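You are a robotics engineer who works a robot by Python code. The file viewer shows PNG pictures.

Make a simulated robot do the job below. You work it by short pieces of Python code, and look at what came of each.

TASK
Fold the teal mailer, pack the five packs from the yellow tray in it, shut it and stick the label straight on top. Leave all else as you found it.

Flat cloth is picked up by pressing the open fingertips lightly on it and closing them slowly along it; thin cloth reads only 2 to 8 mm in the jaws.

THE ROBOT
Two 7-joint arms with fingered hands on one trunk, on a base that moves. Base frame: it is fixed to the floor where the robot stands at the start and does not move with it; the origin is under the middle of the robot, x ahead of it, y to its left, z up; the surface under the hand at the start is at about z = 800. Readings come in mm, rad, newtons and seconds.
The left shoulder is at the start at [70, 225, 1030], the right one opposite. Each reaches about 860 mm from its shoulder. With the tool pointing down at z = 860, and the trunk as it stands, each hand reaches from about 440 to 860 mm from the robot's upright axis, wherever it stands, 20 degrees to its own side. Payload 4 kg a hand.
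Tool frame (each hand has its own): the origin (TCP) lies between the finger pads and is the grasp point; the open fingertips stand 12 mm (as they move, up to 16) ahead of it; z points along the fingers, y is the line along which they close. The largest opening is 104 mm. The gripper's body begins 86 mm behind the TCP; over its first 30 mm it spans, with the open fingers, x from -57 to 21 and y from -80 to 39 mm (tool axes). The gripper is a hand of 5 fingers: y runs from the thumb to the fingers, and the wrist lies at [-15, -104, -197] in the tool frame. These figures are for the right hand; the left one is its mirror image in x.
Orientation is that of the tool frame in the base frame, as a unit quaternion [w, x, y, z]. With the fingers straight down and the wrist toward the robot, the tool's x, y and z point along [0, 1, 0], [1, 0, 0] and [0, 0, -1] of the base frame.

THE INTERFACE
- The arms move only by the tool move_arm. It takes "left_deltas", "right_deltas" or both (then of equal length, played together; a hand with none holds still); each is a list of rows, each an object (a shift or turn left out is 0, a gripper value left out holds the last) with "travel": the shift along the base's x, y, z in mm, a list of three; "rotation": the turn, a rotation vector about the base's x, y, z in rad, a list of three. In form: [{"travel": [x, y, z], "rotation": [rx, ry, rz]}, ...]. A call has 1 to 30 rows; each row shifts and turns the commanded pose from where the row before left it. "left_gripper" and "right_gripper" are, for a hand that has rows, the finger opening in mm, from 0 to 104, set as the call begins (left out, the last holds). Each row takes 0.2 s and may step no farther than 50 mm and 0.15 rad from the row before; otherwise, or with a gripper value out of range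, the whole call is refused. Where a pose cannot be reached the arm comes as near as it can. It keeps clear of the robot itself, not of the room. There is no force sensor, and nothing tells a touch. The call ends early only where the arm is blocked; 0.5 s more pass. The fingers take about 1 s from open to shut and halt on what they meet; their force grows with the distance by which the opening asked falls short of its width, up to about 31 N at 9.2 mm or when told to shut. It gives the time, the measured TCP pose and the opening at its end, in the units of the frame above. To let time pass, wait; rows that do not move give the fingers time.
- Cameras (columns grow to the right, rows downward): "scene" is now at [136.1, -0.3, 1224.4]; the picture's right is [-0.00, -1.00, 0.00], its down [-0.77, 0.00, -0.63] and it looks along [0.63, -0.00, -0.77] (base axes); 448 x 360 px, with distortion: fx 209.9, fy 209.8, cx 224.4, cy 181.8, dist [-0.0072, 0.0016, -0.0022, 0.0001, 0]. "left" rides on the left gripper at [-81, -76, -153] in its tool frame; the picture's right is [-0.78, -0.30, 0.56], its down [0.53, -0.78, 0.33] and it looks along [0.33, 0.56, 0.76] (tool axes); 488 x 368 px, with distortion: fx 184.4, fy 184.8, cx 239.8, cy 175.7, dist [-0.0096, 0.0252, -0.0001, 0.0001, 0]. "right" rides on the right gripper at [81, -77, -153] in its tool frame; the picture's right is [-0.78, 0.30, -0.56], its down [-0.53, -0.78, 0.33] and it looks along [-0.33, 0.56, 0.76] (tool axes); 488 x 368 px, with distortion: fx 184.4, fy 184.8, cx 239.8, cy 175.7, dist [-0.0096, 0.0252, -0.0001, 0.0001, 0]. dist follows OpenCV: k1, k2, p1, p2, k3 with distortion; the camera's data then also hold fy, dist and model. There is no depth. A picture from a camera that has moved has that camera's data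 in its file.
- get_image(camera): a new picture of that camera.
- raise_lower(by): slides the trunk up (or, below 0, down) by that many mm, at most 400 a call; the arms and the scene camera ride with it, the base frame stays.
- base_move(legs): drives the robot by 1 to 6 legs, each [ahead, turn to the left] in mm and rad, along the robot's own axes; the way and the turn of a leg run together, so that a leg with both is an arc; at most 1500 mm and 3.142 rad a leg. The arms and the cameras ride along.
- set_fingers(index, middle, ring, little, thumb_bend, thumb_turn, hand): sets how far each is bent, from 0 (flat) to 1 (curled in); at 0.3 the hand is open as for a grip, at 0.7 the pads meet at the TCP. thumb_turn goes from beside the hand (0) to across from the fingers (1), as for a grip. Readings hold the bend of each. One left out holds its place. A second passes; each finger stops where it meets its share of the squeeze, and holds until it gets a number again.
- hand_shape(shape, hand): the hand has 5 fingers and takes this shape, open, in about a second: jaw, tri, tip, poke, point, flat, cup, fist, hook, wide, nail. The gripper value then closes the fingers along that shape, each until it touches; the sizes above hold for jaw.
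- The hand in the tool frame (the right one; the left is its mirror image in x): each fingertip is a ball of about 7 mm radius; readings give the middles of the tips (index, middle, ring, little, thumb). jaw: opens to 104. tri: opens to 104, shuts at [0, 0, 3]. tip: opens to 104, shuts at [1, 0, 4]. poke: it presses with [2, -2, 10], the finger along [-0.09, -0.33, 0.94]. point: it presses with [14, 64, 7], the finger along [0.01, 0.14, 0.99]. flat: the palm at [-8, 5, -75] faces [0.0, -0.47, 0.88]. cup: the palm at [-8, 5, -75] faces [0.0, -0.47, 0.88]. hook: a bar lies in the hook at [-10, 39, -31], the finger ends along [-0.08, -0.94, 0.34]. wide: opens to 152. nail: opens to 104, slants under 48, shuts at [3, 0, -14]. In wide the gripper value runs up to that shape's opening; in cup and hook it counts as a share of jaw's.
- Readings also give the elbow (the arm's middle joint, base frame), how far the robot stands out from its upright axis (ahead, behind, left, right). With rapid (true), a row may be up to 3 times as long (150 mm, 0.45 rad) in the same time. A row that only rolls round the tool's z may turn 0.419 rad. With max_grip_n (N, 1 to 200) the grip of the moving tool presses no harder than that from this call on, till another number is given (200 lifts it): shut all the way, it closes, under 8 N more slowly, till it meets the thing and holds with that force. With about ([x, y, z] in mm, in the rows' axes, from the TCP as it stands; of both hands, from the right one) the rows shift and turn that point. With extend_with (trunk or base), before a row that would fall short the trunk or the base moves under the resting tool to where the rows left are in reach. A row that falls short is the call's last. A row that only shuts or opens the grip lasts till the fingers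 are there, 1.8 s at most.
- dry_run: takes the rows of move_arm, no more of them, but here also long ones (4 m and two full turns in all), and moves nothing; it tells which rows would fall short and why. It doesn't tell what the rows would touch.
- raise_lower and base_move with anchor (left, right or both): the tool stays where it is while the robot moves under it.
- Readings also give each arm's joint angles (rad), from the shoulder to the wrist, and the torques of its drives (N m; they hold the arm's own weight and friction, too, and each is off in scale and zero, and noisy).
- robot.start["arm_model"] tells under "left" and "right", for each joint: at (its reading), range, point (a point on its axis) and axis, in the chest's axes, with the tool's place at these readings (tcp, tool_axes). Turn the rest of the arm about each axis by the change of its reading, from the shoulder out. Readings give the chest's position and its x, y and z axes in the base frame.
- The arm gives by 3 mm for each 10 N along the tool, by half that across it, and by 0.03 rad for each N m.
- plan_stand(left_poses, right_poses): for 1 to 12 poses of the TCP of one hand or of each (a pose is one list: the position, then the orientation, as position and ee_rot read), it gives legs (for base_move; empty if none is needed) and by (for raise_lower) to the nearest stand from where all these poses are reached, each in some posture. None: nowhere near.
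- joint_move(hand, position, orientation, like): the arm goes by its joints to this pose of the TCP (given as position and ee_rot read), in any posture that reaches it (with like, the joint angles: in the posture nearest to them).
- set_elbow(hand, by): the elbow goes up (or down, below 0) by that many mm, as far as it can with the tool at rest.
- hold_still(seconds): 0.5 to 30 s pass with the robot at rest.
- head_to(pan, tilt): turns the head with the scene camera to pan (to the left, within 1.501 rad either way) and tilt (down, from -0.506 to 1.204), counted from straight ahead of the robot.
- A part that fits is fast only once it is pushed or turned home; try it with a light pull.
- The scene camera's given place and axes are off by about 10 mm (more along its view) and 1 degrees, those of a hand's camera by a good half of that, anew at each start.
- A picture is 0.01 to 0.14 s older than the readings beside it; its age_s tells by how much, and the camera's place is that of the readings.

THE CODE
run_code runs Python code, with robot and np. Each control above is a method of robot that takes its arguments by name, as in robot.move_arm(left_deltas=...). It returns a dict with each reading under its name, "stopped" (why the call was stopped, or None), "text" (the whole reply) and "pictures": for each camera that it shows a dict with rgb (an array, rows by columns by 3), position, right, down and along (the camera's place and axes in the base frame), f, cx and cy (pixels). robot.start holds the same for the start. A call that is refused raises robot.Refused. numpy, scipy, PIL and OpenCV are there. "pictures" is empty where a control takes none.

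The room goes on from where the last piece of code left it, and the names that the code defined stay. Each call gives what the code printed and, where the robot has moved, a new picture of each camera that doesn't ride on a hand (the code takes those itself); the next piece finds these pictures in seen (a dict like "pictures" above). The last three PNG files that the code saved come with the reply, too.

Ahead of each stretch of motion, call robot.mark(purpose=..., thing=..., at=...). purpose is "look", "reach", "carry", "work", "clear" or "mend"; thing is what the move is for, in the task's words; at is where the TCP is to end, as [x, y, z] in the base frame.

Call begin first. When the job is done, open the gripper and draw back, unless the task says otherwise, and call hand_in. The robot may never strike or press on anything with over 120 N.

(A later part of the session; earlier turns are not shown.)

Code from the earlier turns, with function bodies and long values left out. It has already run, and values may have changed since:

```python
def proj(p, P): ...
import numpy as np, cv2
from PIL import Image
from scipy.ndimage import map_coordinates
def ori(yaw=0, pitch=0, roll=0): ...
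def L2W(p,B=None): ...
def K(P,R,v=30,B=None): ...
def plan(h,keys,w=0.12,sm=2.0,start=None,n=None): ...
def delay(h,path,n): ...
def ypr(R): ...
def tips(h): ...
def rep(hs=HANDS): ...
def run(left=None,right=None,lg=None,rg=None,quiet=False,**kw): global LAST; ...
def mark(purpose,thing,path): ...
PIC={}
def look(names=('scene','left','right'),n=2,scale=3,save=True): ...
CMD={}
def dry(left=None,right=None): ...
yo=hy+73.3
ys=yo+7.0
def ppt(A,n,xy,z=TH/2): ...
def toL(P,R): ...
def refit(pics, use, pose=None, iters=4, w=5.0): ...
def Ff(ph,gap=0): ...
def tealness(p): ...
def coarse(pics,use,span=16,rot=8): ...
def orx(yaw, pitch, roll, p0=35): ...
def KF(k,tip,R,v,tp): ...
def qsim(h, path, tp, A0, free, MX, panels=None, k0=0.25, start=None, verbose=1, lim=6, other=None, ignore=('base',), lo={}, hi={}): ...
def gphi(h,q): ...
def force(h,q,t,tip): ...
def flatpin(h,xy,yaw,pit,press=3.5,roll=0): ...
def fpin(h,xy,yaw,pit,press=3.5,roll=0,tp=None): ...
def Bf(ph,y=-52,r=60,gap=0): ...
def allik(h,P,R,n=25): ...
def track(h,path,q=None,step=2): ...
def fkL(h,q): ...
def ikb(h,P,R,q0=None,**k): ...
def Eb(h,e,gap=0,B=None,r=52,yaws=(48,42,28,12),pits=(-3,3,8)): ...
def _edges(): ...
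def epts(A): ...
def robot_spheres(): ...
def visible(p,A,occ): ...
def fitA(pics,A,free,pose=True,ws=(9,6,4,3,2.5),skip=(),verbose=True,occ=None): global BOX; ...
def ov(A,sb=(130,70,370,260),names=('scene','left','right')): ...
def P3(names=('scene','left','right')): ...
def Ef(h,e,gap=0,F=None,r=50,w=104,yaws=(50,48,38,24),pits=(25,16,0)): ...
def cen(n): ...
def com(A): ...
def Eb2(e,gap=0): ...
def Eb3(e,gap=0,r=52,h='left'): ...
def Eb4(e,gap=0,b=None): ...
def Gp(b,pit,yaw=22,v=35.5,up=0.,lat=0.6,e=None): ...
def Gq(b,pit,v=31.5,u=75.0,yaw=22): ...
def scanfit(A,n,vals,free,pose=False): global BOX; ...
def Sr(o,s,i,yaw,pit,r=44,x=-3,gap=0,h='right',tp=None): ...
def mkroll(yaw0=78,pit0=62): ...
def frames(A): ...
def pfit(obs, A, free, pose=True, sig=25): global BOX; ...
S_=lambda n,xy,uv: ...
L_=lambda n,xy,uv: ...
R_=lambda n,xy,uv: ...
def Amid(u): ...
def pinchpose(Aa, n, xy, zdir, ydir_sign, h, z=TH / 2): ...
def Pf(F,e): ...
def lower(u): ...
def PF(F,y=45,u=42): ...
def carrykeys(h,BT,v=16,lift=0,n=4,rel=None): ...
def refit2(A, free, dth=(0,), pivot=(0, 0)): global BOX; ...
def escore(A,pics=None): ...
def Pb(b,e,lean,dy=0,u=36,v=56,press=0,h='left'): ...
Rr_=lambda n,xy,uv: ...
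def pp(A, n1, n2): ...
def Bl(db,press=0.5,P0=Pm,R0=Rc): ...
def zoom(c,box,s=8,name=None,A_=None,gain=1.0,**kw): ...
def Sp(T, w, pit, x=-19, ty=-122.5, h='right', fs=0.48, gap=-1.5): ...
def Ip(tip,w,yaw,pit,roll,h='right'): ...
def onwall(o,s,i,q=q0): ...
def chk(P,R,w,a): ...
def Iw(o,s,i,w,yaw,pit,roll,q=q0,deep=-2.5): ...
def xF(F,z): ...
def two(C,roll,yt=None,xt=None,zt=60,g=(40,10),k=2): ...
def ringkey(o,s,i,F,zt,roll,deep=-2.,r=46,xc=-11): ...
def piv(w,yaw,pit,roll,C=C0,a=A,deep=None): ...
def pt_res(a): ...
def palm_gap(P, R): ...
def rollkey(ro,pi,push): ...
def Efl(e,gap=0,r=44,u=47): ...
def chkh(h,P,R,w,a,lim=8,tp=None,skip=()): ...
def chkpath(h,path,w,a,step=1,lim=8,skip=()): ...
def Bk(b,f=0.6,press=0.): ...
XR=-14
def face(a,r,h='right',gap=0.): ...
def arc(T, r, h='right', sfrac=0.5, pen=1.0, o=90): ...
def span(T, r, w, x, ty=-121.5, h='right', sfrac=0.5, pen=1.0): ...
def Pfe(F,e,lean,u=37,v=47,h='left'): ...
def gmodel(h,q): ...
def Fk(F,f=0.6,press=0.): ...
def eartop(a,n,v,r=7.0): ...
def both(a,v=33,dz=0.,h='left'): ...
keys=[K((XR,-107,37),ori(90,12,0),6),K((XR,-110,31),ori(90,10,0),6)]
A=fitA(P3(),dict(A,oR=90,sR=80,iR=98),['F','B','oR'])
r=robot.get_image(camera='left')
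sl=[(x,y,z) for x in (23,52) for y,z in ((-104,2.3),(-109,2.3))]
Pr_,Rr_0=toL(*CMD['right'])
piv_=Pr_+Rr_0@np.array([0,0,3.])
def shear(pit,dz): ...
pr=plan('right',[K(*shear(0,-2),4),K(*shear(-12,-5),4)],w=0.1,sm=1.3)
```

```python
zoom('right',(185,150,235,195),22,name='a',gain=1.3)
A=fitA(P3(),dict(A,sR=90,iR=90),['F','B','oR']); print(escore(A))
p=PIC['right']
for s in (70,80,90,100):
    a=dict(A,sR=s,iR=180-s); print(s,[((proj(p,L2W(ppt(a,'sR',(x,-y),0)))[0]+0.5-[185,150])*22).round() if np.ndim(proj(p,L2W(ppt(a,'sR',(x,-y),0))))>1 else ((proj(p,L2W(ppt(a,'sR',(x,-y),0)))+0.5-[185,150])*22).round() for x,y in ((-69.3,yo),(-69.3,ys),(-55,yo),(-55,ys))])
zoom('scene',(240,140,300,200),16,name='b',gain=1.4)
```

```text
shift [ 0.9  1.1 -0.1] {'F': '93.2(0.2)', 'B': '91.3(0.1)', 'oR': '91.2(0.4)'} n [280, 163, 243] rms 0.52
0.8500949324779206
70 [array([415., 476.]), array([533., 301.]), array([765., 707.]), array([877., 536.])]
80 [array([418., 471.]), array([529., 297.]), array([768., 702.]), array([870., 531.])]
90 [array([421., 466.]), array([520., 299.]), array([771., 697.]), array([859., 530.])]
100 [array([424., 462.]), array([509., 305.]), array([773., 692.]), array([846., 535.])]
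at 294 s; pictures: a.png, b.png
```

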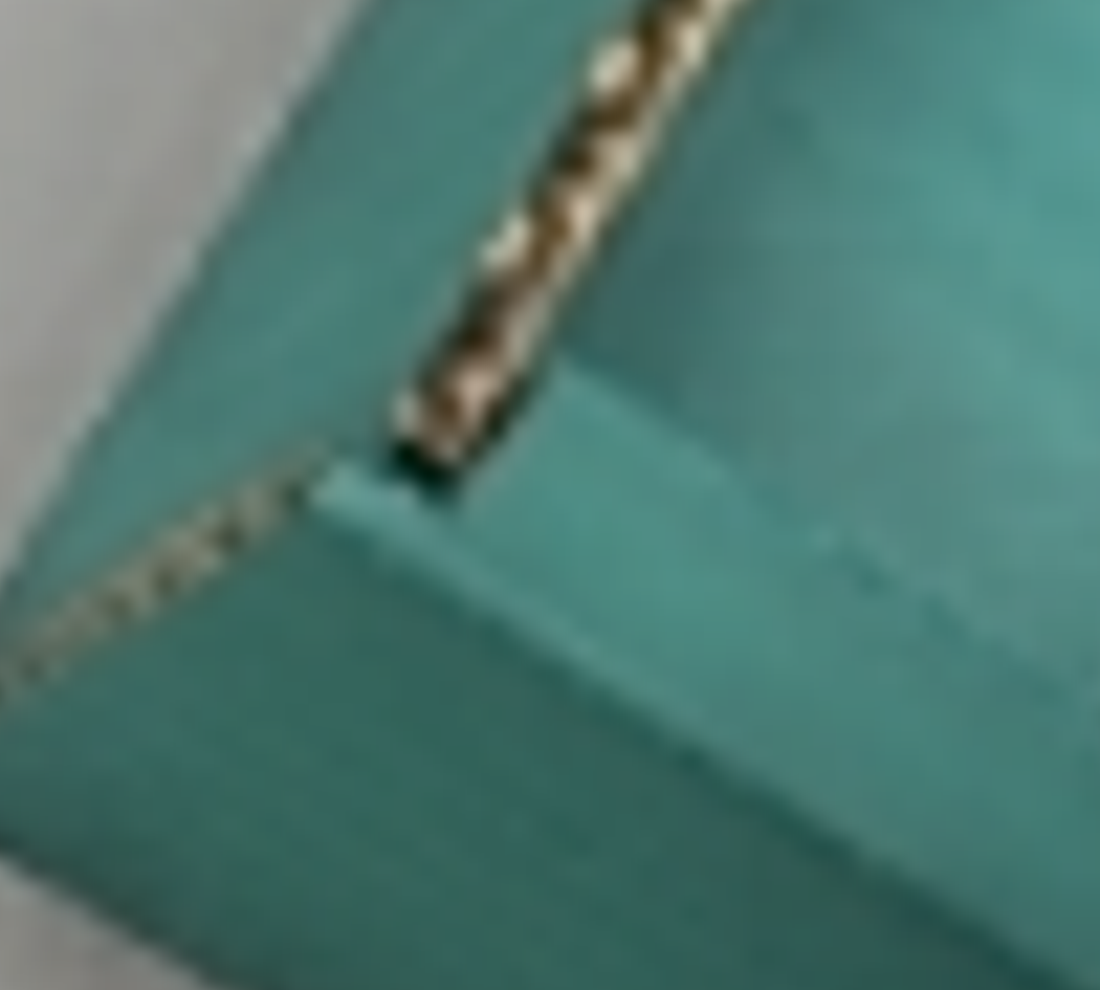

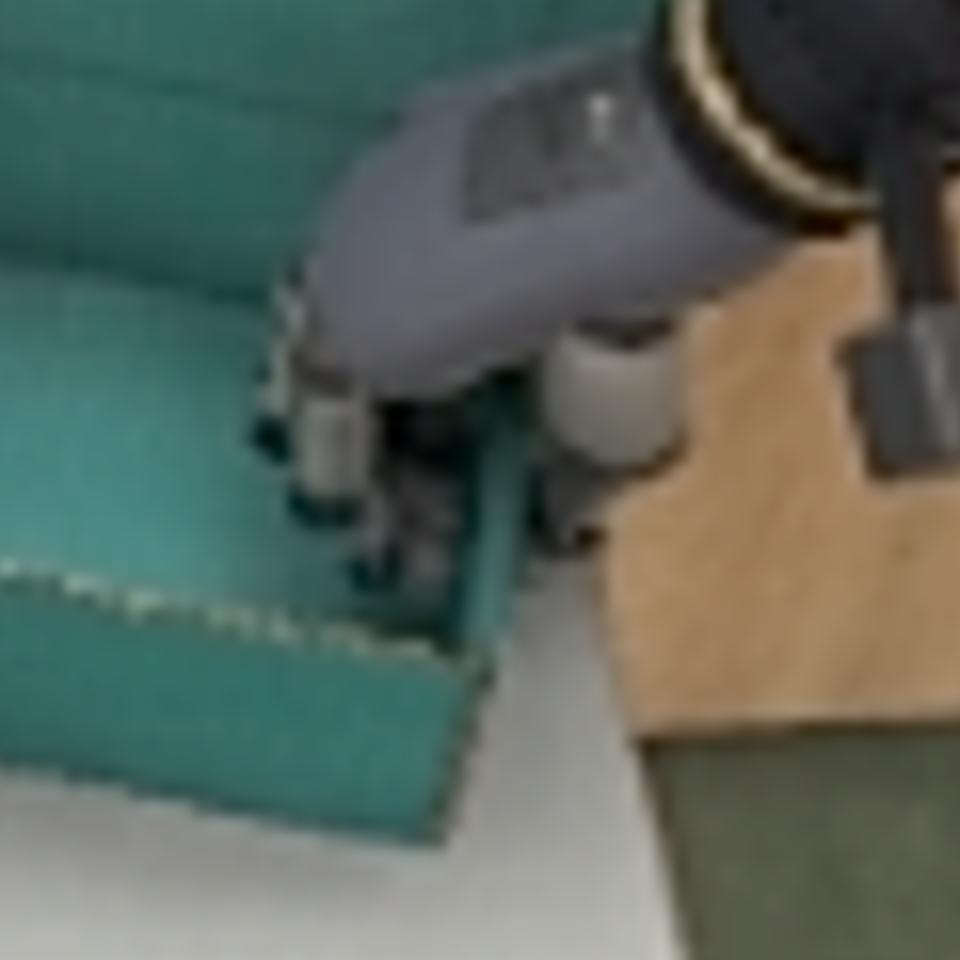

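```python
def strip_ratio(cam='right',xs=(-62,-58,-54,-50),a=None):
    p=PIC[cam]; g=p['rgb'][...,1].astype(float); a=a or A; out=[]
    for x in xs:
        Q=np.array([L2W((x,y,75.6)) for y in np.arange(-119,-100,1.)]); uv=proj(p,Q); out.append(map_coordinates(g,[uv[:,1],uv[:,0]],order=1))
    return np.mean(out,0).round()
print(strip_ratio())
pr=plan('right',[K(*shear(-17,-11),3)],w=0.06,sm=1); dry(right=pr)
run(right=pr); rep(('left',)); print(tips('right').round(1))
look(n=8,save=False); print(strip_ratio()); zoom('right',(150,90,300,240),8,name='c',gain=1.5)
```

```text
[57. 58. 57. 56. 54. 64. 82. 83. 85. 87. 89. 89. 87. 87. 84. 85. 84. 85. 86.]
dry 3 rows: every row is in reach
t 295.3 stopped: None
  right at [ -10.8 -109.7   32.8] ypr [ 90.1 -16.4  -0.2] err [ 0.9 -0.2 12.9] rot [ 0.011 -0.004  0.003] w 14.4
    q [0.723, 0.565, -0.873, 1.407, 1.105, -1.309, -0.731] tq [5.79, 0.35, -0.57, -0.4, -0.25, 1.36, -0.19] elbow [-205. -383.  260.]
t 295.3 stopped: None
  left at [ -1.4 114.5  80.1] ypr [ 4.8 -0.1 -0.2] err [-0.2 -1.5  1.8] rot [-0.002 -0.012 -0.006] w 66.1
    q [0.974, 0.349, -1.286, 1.45, 0.513, -1.134, 0.935] tq [17.56, -0.67, 4.84, 3.28, 0.01, -0.23, -0.16] elbow [-346.  316.  293.]
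[[ -17.8  -99.2   28.2]
 [  -0.3  -98.3   30.2]
 [  16.8  -97.5   30.3]
 [  30.9  -91.8   41.3]
 [ -11.9 -116.7   33.8]]
[59. 59. 58. 59. 58. 61. 80. 82. 84. 87. 88. 86. 84. 83. 74. 70. 70. 72. 74.]
at 295 s; pictures: scene, c.png
```

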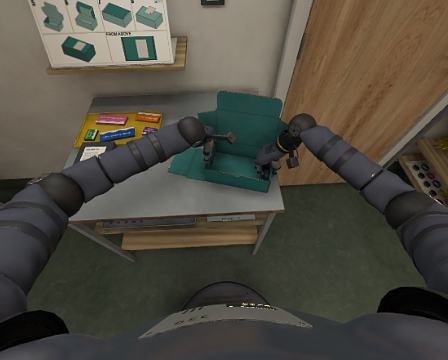

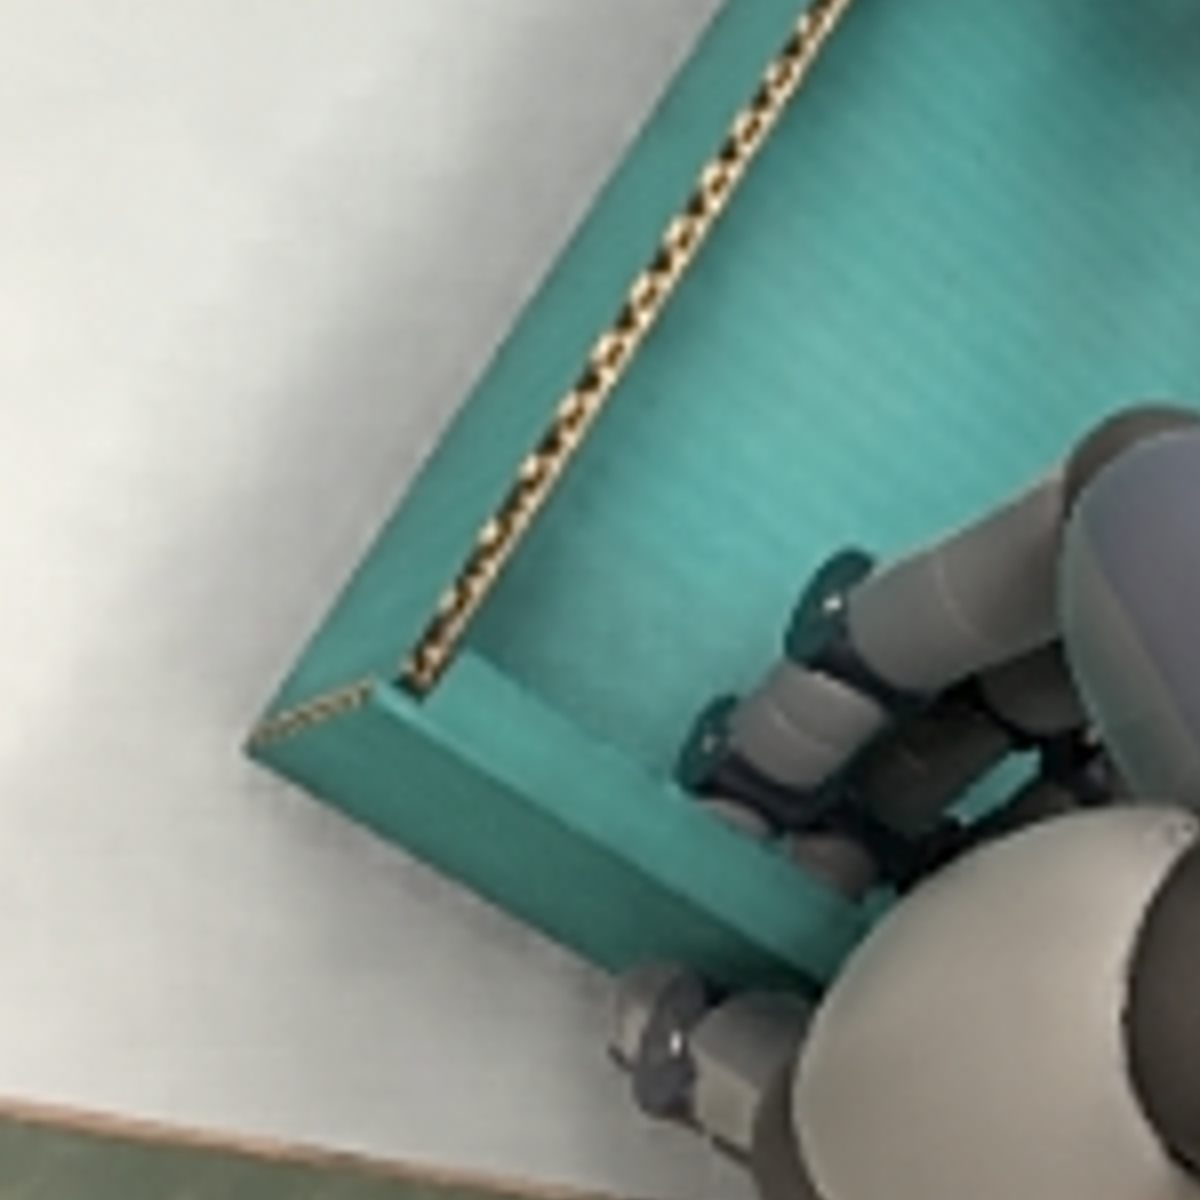

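```python
pr=[K(*shear(-16,0))[:2]]+plan('right',[K(*shear(12,5),8)],w=0.14,sm=1,start=K(*shear(-16,0))[:2])
mark('work','teal mailer: check that the right wall holds',pr)
run(right=pr,rg=30); rep(('left',)); print(tips('right').round(1))
look(n=8,save=False); zoom('left',(420,50,488,130),10,name='a',gain=3.2); zoom('right',(150,110,300,260),8,name='b',gain=1.5); zoom('scene',(240,140,300,200),16,name='c',gain=1.4)
```

```text
t 297.0 stopped: None
  right at [  -8.8 -108.8   37.7] ypr [90.3 12.2  0.1] err [2.9 2.2 1.7] rot [0.004 0.002 0.004] w 30.2
    q [0.489, 0.651, -0.6, 1.389, 1.555, -1.082, -1.161] tq [14.65, 5.97, 3.08, 4.54, 0.52, 0.14, 0.02] elbow [-251. -422.  238.]
t 297.0 stopped: None
  left at [ -0.3 114.3  81.3] ypr [ 4.8 -0.  -0.3] err [ 0.9 -1.6  3. ] rot [-0.003 -0.014 -0.005] w 65.9
    q [0.976, 0.351, -1.285, 1.457, 0.511, -1.136, 0.937] tq [16.31, 0.08, 4.31, 2.22, -0.17, -0.13, -0.12] elbow [-342.  315.  294.]
[[ -14.6  -84.6   38. ]
 [   1.8  -84.1   38.7]
 [  18.8  -85.5   42.6]
 [  34.4  -86.7   56. ]
 [  -8.7 -130.3   29.5]]
at 297 s; pictures: scene, a.png, b.png, c.png
```

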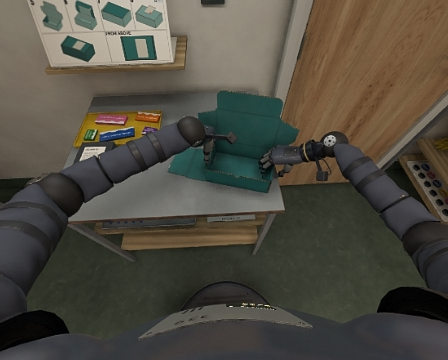

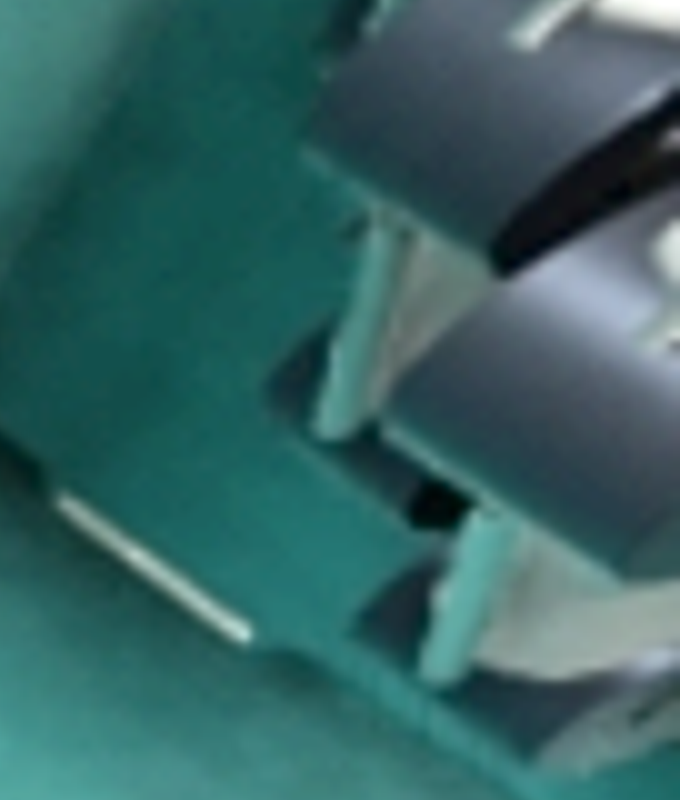

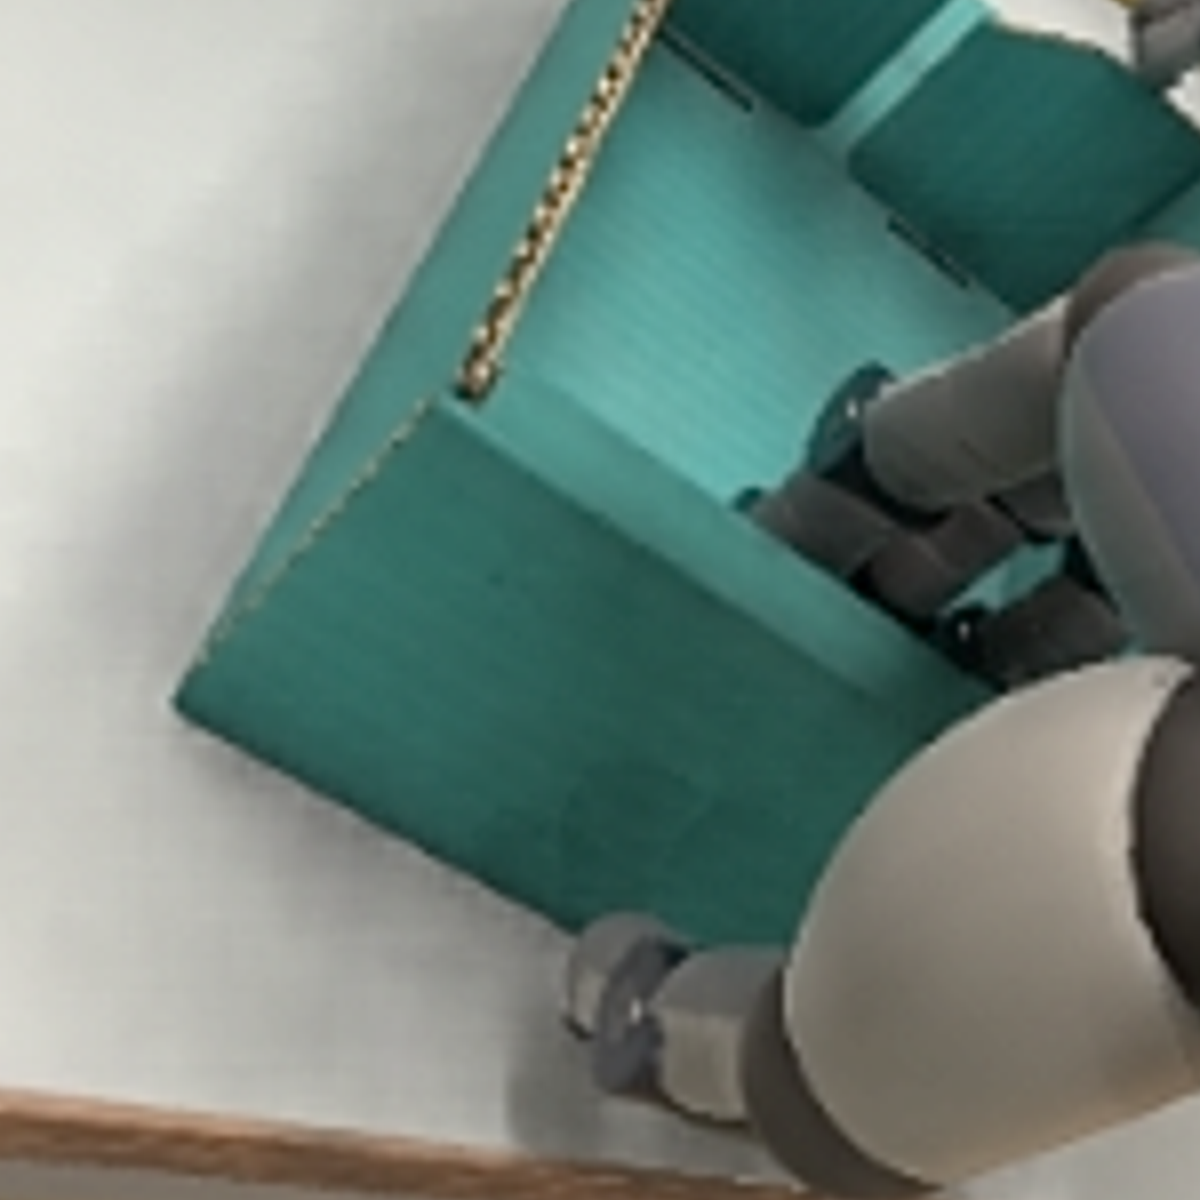

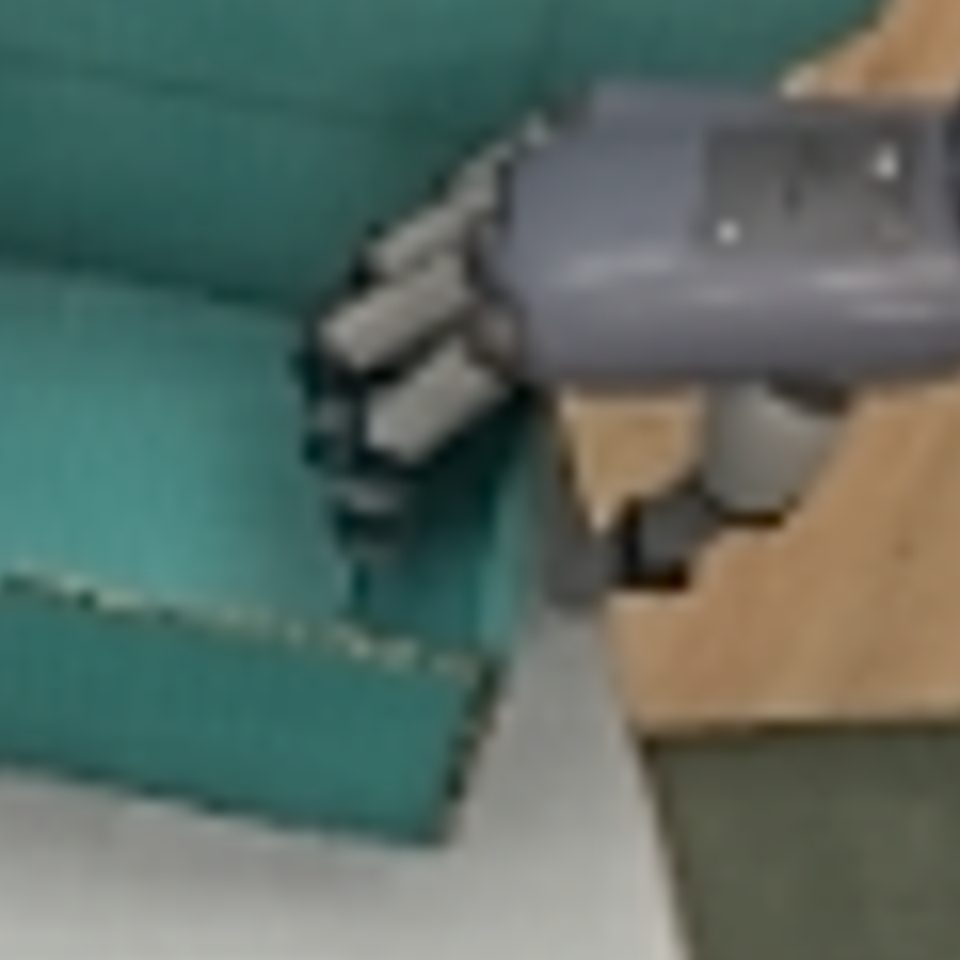

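```python
look(n=12,save=False)
p=PIC['right']; im=p['rgb'][180:245,195:265].astype(float); g=im[...,1]; lo,hi=np.percentile(g,[8,70]); 
Image.fromarray(np.clip((g-lo)/(hi-lo)*220+10,0,255).astype(np.uint8)).resize((70*14,65*14),Image.BICUBIC).save('a.png')
zoom('left',(330,0,488,220),5,name='b',gain=2.0)
for x,z in ((-12,33),(-13,25),(-12,45)): print((x,z),((np.ravel(proj(p,L2W((x,-112,z))))+0.5-[195,180])*14).round())
```

```text
(-12, 33) [555. 486.]
(-13, 25) [482. 518.]
(-12, 45) [655. 424.]
at 297 s; pictures: a.png, b.png
```

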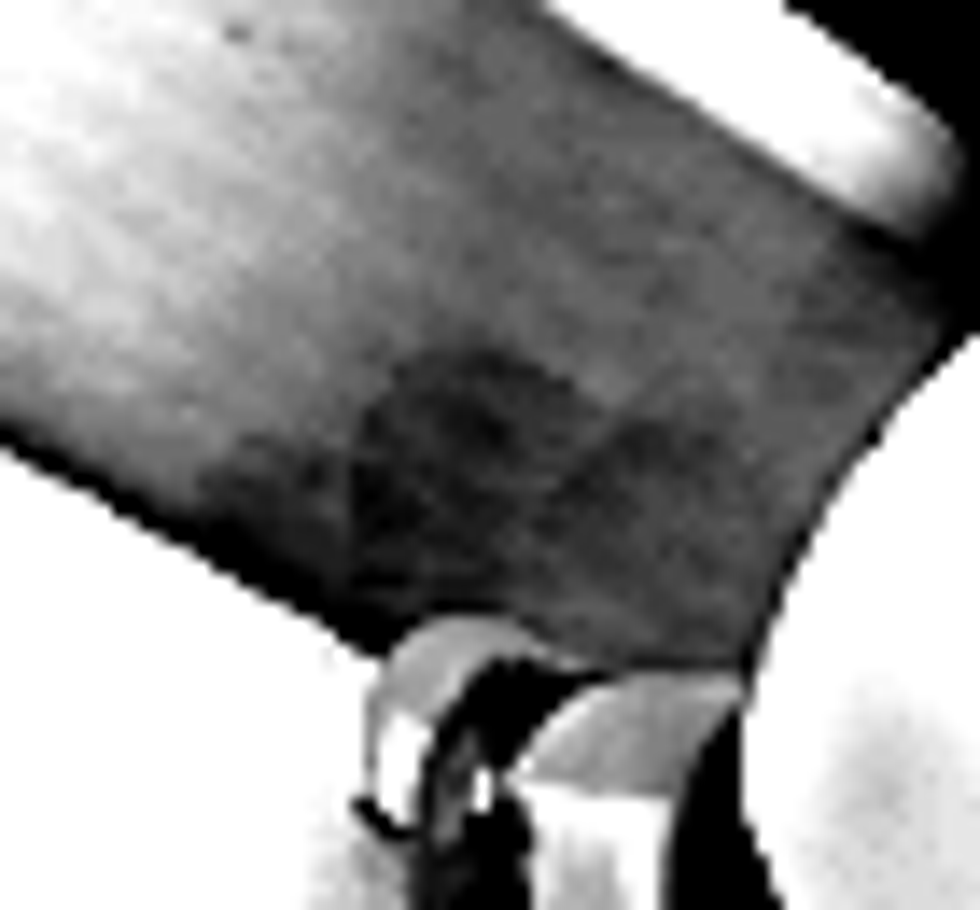

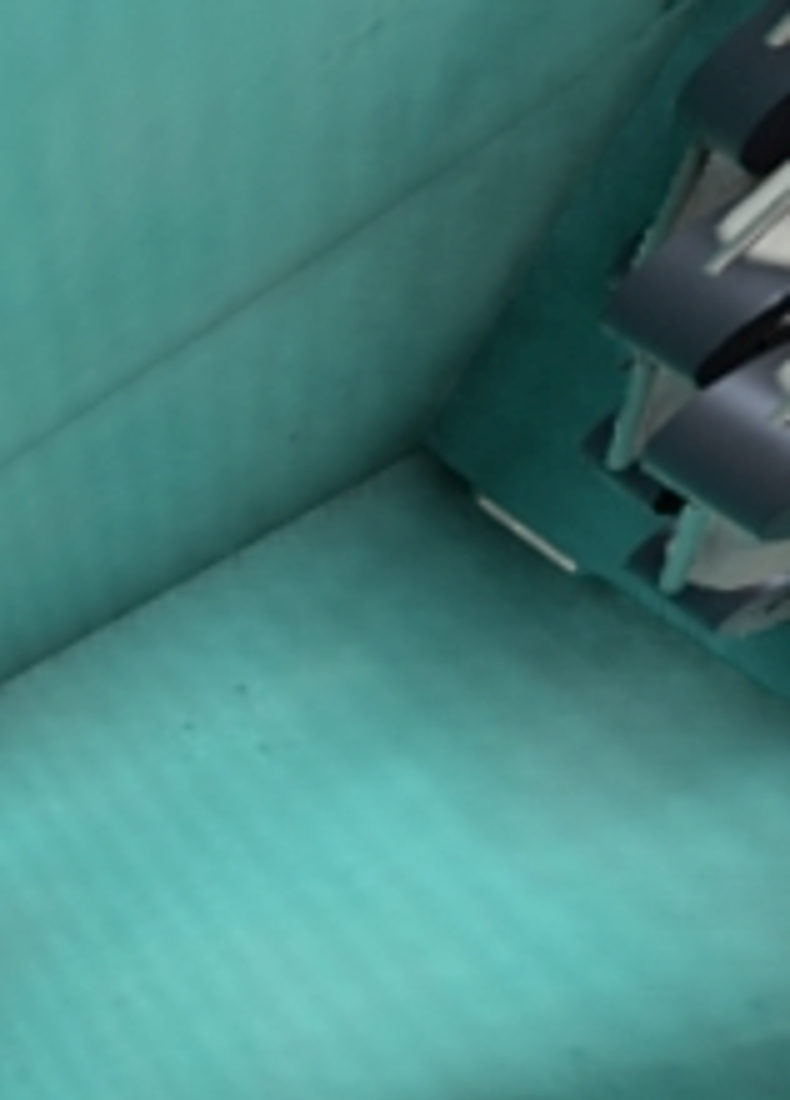

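```python
Pr_,Rr_0=toL(*CMD['right']); print(Pr_.round(1),ypr(Rr_0))
mark('mend','teal mailer: press the right inner wall home again',[K(Pr_+[0,0,-12],Rr_0)[:2]])
run(right=[K(Pr_+[0,0.5,-2],ori(90,14,0))[:2]]*3,rg=0,max_grip_n=200); print(tips('right').round(1))
look(('left',),n=8,save=False); zoom('left',(430,60,488,120),14,name='a',gain=3.2)
pr=plan('right',[K(Pr_+[0,0.5,-24],ori(90,12,0),6)],sm=1)
run(right=pr); rep(('left',)); print(tips('right').round(1))
look(n=8,save=False); zoom('left',(430,60,488,120),14,name='b',gain=3.2); zoom('right',(150,110,300,260),8,name='c',gain=1.5)
```

```text
[ -11.7 -110.9   36. ] [90. 12.  0.]
t 298.2 stopped: None
  right at [ -11.  -112.    35.3] ypr [90.  13.9  0.1] err [ 0.7 -1.6  1.3] rot [-0.002  0.001 -0.   ] w 16.6
    q [0.471, 0.648, -0.581, 1.375, 1.585, -1.073, -1.199] tq [14.94, 3.96, 3.3, 6.03, 1.23, 0.62, -0.06] elbow [-255. -426.  234.]
[[ -17.4  -94.5   36.7]
 [   0.1  -94.2   37.9]
 [  16.8  -93.    40. ]
 [  30.5  -94.4   51.7]
 [ -12.6 -115.5   33.3]]
t 299.9 stopped: None
  right at [ -10.4 -113.4   28. ] ypr [90.3 12.8 -0.9] err [ 1.3 -2.9 16. ] rot [ 0.014 -0.016  0.004] w 13.7
    q [0.476, 0.639, -0.592, 1.356, 1.562, -1.066, -1.211] tq [2.33, 0.95, -2.14, -1.91, -0.98, 0.25, -0.26] elbow [-258. -425.  230.]
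t 299.9 stopped: None
  left at [ -1.7 113.5  80.9] ypr [ 4.8 -0.2 -0. ] err [-0.5 -2.4  2.6] rot [ 0.    -0.011 -0.006] w 65.3
    q [0.976, 0.347, -1.286, 1.449, 0.515, -1.136, 0.934] tq [17.84, 0.04, 5.09, 4.11, -0.05, -0.13, -0.09] elbow [-344.  318.  292.]
[[ -17.4  -96.6   28.1]
 [   0.2  -95.4   30.3]
 [  16.1  -95.6   34. ]
 [  31.3  -95.9   44.8]
 [ -11.5 -114.2   27.6]]
at 300 s; pictures: scene, a.png, b.png, c.png
```

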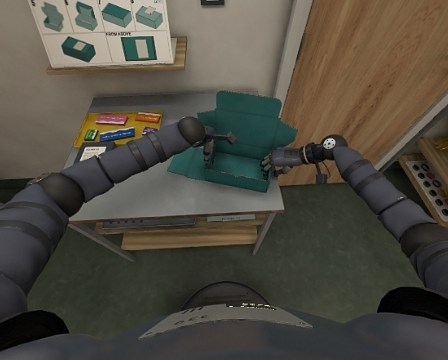

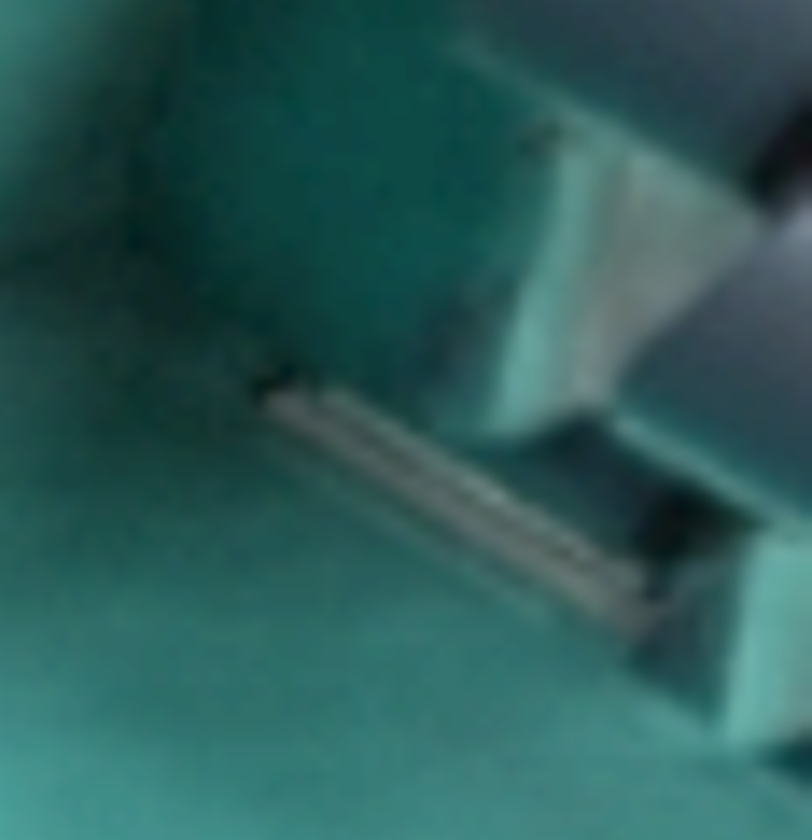

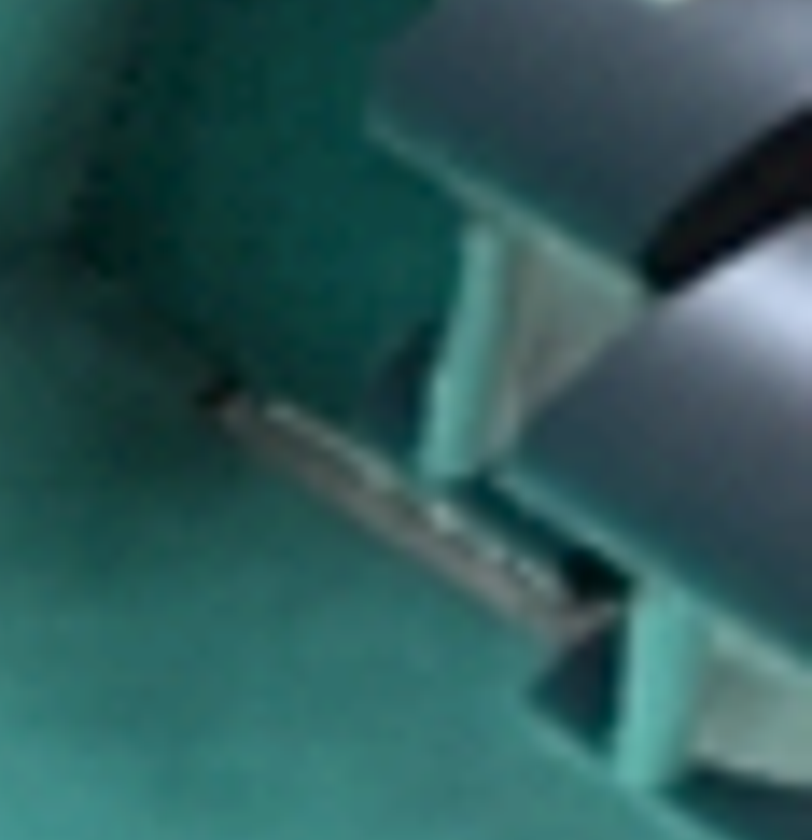

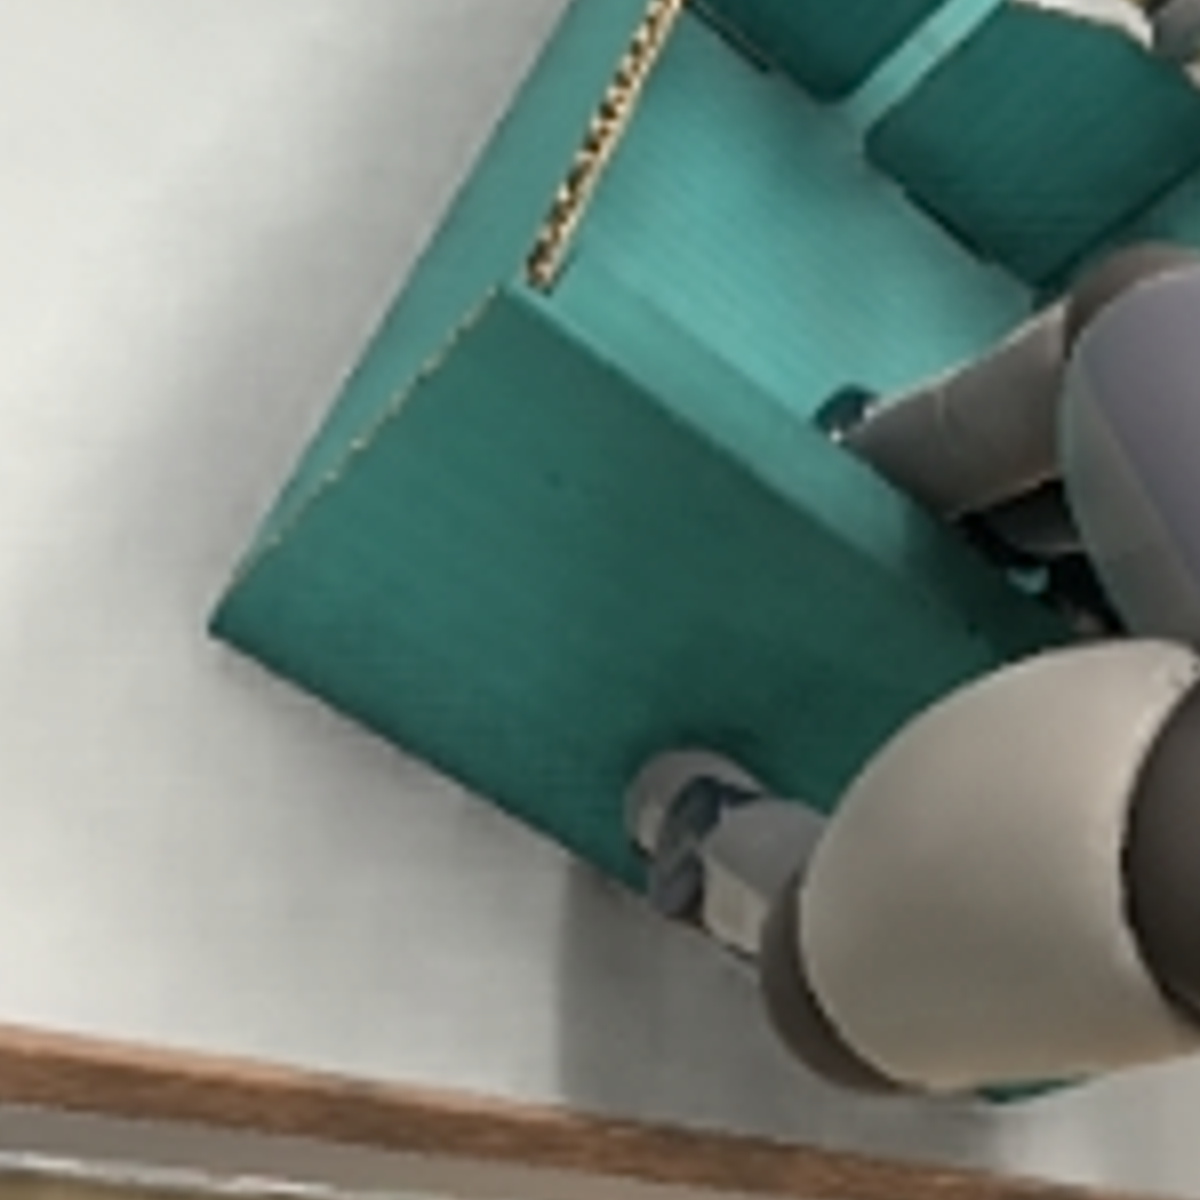

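```python
Pr_,Rr_0=toL(*CMD['right']); print(Pr_.round(1))
IMG_push={c:dict(PIC[c]) for c in ('left','right')}
mark('work','teal mailer: check that the right wall holds',[K(Pr_+[0,0,11],Rr_0)[:2]])
run(right=plan('right',[K(Pr_+[0,0,11],Rr_0,8)],sm=1),quiet=True)
run(right=[CMD['right']],rg=24); print(tips('right').round(1))
look(n=8,save=False); zoom('left',(420,50,488,130),10,name='a',gain=3.2); zoom('right',(150,110,300,260),8,name='b',gain=1.5)
```

```text
[ -11.7 -110.4   12. ]
t 302.7 stopped: None
  right at [ -11.3 -110.1   24.8] ypr [90.2 12.  -0.1] err [0.5 0.3 1.8] rot [ 0.001 -0.001  0.004] w 20.0
    q [0.478, 0.634, -0.6, 1.356, 1.55, -1.07, -1.196] tq [14.3, 6.03, 3.03, 4.28, 0.67, 0.07, 0.05] elbow [-256. -418.  230.]
[[ -18.7  -91.4   24.4]
 [  -0.6  -93.5   25.4]
 [  14.3  -93.5   28.9]
 [  30.5  -90.5   41.2]
 [ -11.6 -116.8   23.5]]
at 303 s; pictures: scene, a.png, b.png
```

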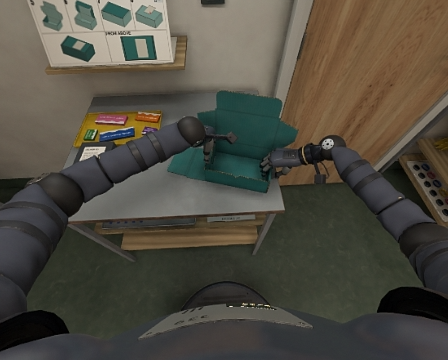

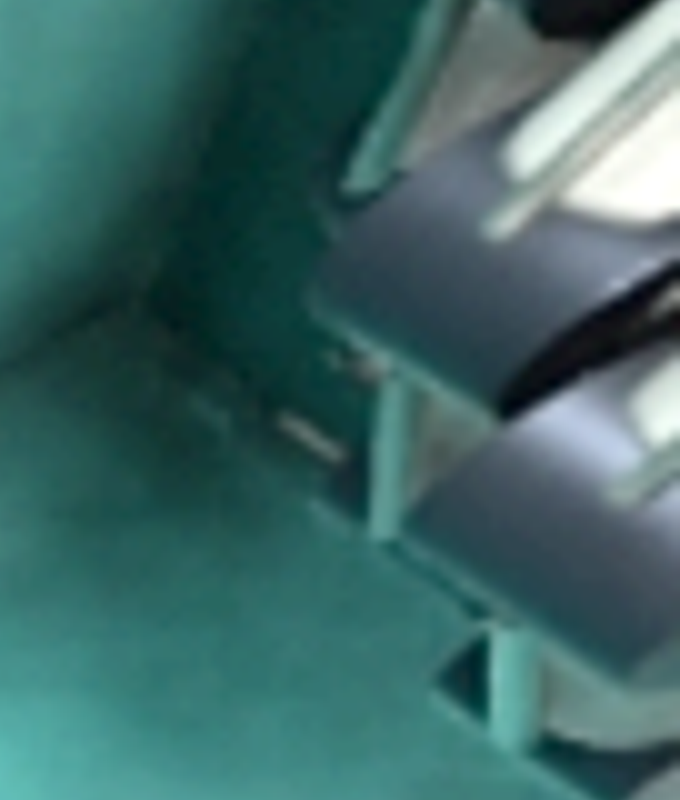

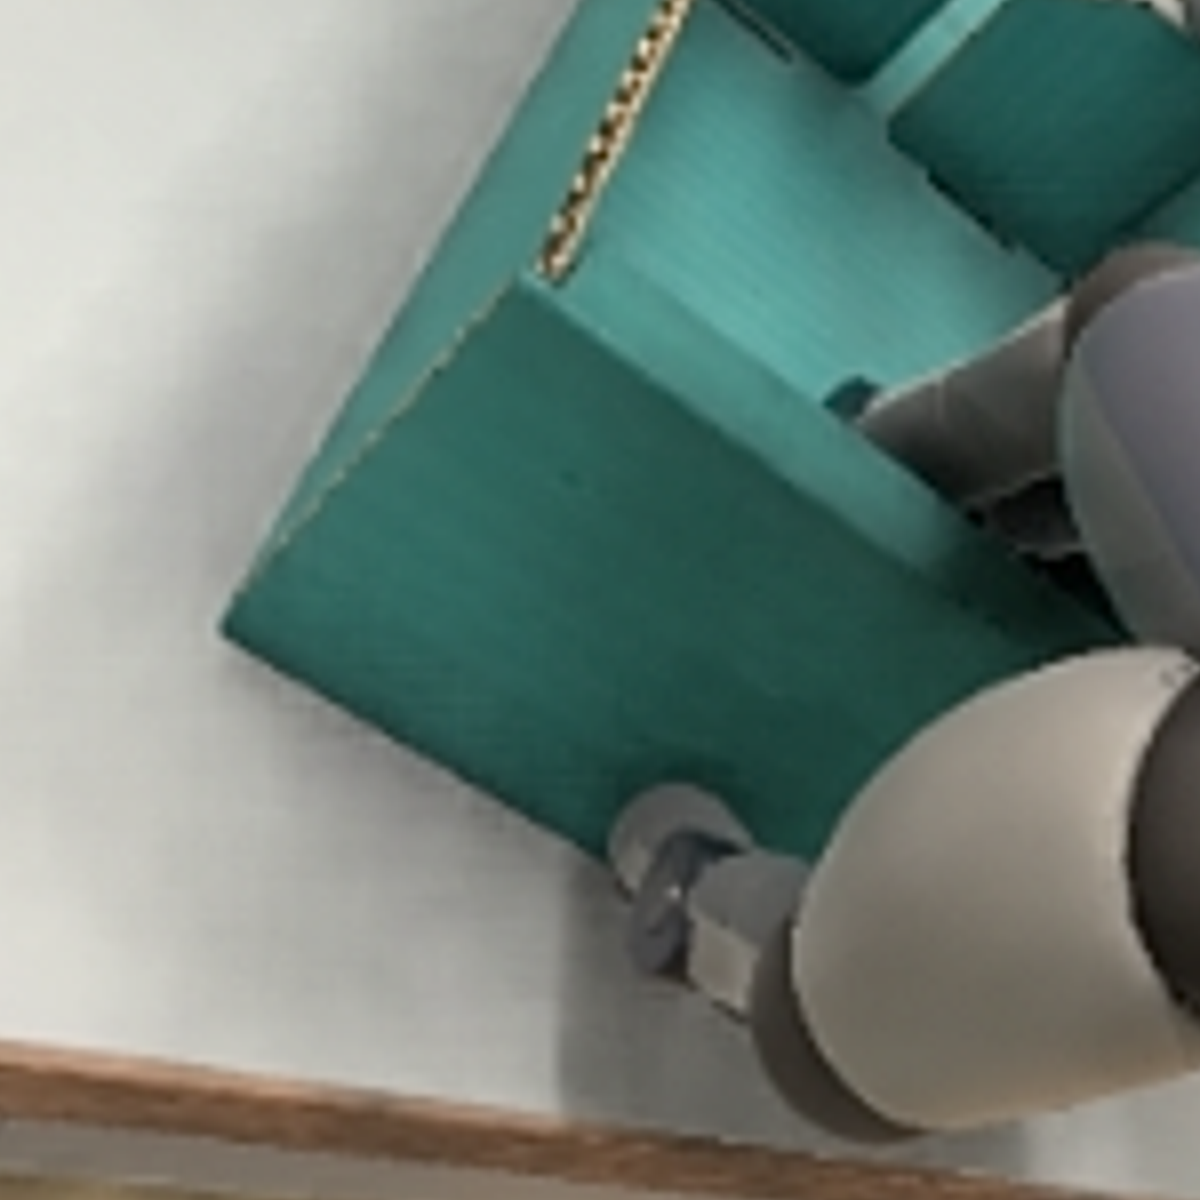

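```python
Pr_,Rr_0=toL(*CMD['right'])
Pn=np.array([4.,Pr_[1]+1,29.]); chkh('right',Pn,ori(90,12,0),28,dict(A,sR=80,iR=92),14)
pr=plan('right',[K(Pn,ori(90,12,0),8)],sm=1); dry(right=pr)
mark('mend','teal mailer: make room to press the top of the right wall',pr)
run(right=delay('right',pr,1),rg=31); print(tips('right').round(1))
look(n=8,save=False); A=fitA(P3(),dict(A,sR=80,iR=90),['F','B','oR','iR']); print(escore(A)); zoom('left',(380,20,488,170),7,name='a',gain=3.0); zoom('right',(130,110,300,260),7,name='b',gain=1.5); zoom('scene',(240,140,300,200),16,name='c',gain=1.4)
```

```text
r 28 [90. 12.  0.] [   4. -109.   29.] idx [ -2. -88.  30.] thumb [   4. -130.   22.] ['B~pip3 12', 'lid~mcp3 8', 'eFR~tip4 13', 'eBR~tip3 11', 'wR~palm 5', 'oR~tip4 9', 'sR~ph3 9', 'iR~tip0 2']
dry 3 rows: every row is in reach
t 304.4 stopped: None
  right at [   6.8 -109.4   31. ] ypr [90.2 12.  -0.1] err [2.8 0.  2. ] rot [ 0.001 -0.001  0.004] w 31.0
    q [0.525, 0.614, -0.599, 1.3, 1.555, -1.096, -1.211] tq [15.75, 5.65, 3.35, 4.29, 0.69, 0.13, -0.13] elbow [-242. -413.  235.]
[[   0.1  -86.1   31.9]
 [  17.9  -85.8   31.5]
 [  35.4  -87.6   35.6]
 [  49.5  -86.7   48.4]
 [   6.8 -130.8   22.7]]
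shift [1.3 3.5 0.1] {'F': '93.0(0.2)', 'B': '91.2(0.1)', 'oR': '89.5(0.5)', 'iR': '109.6(0.5)'} n [321, 154, 227] rms 0.48
0.8596934574428673
at 304 s; pictures: scene, a.png, b.png, c.png
```

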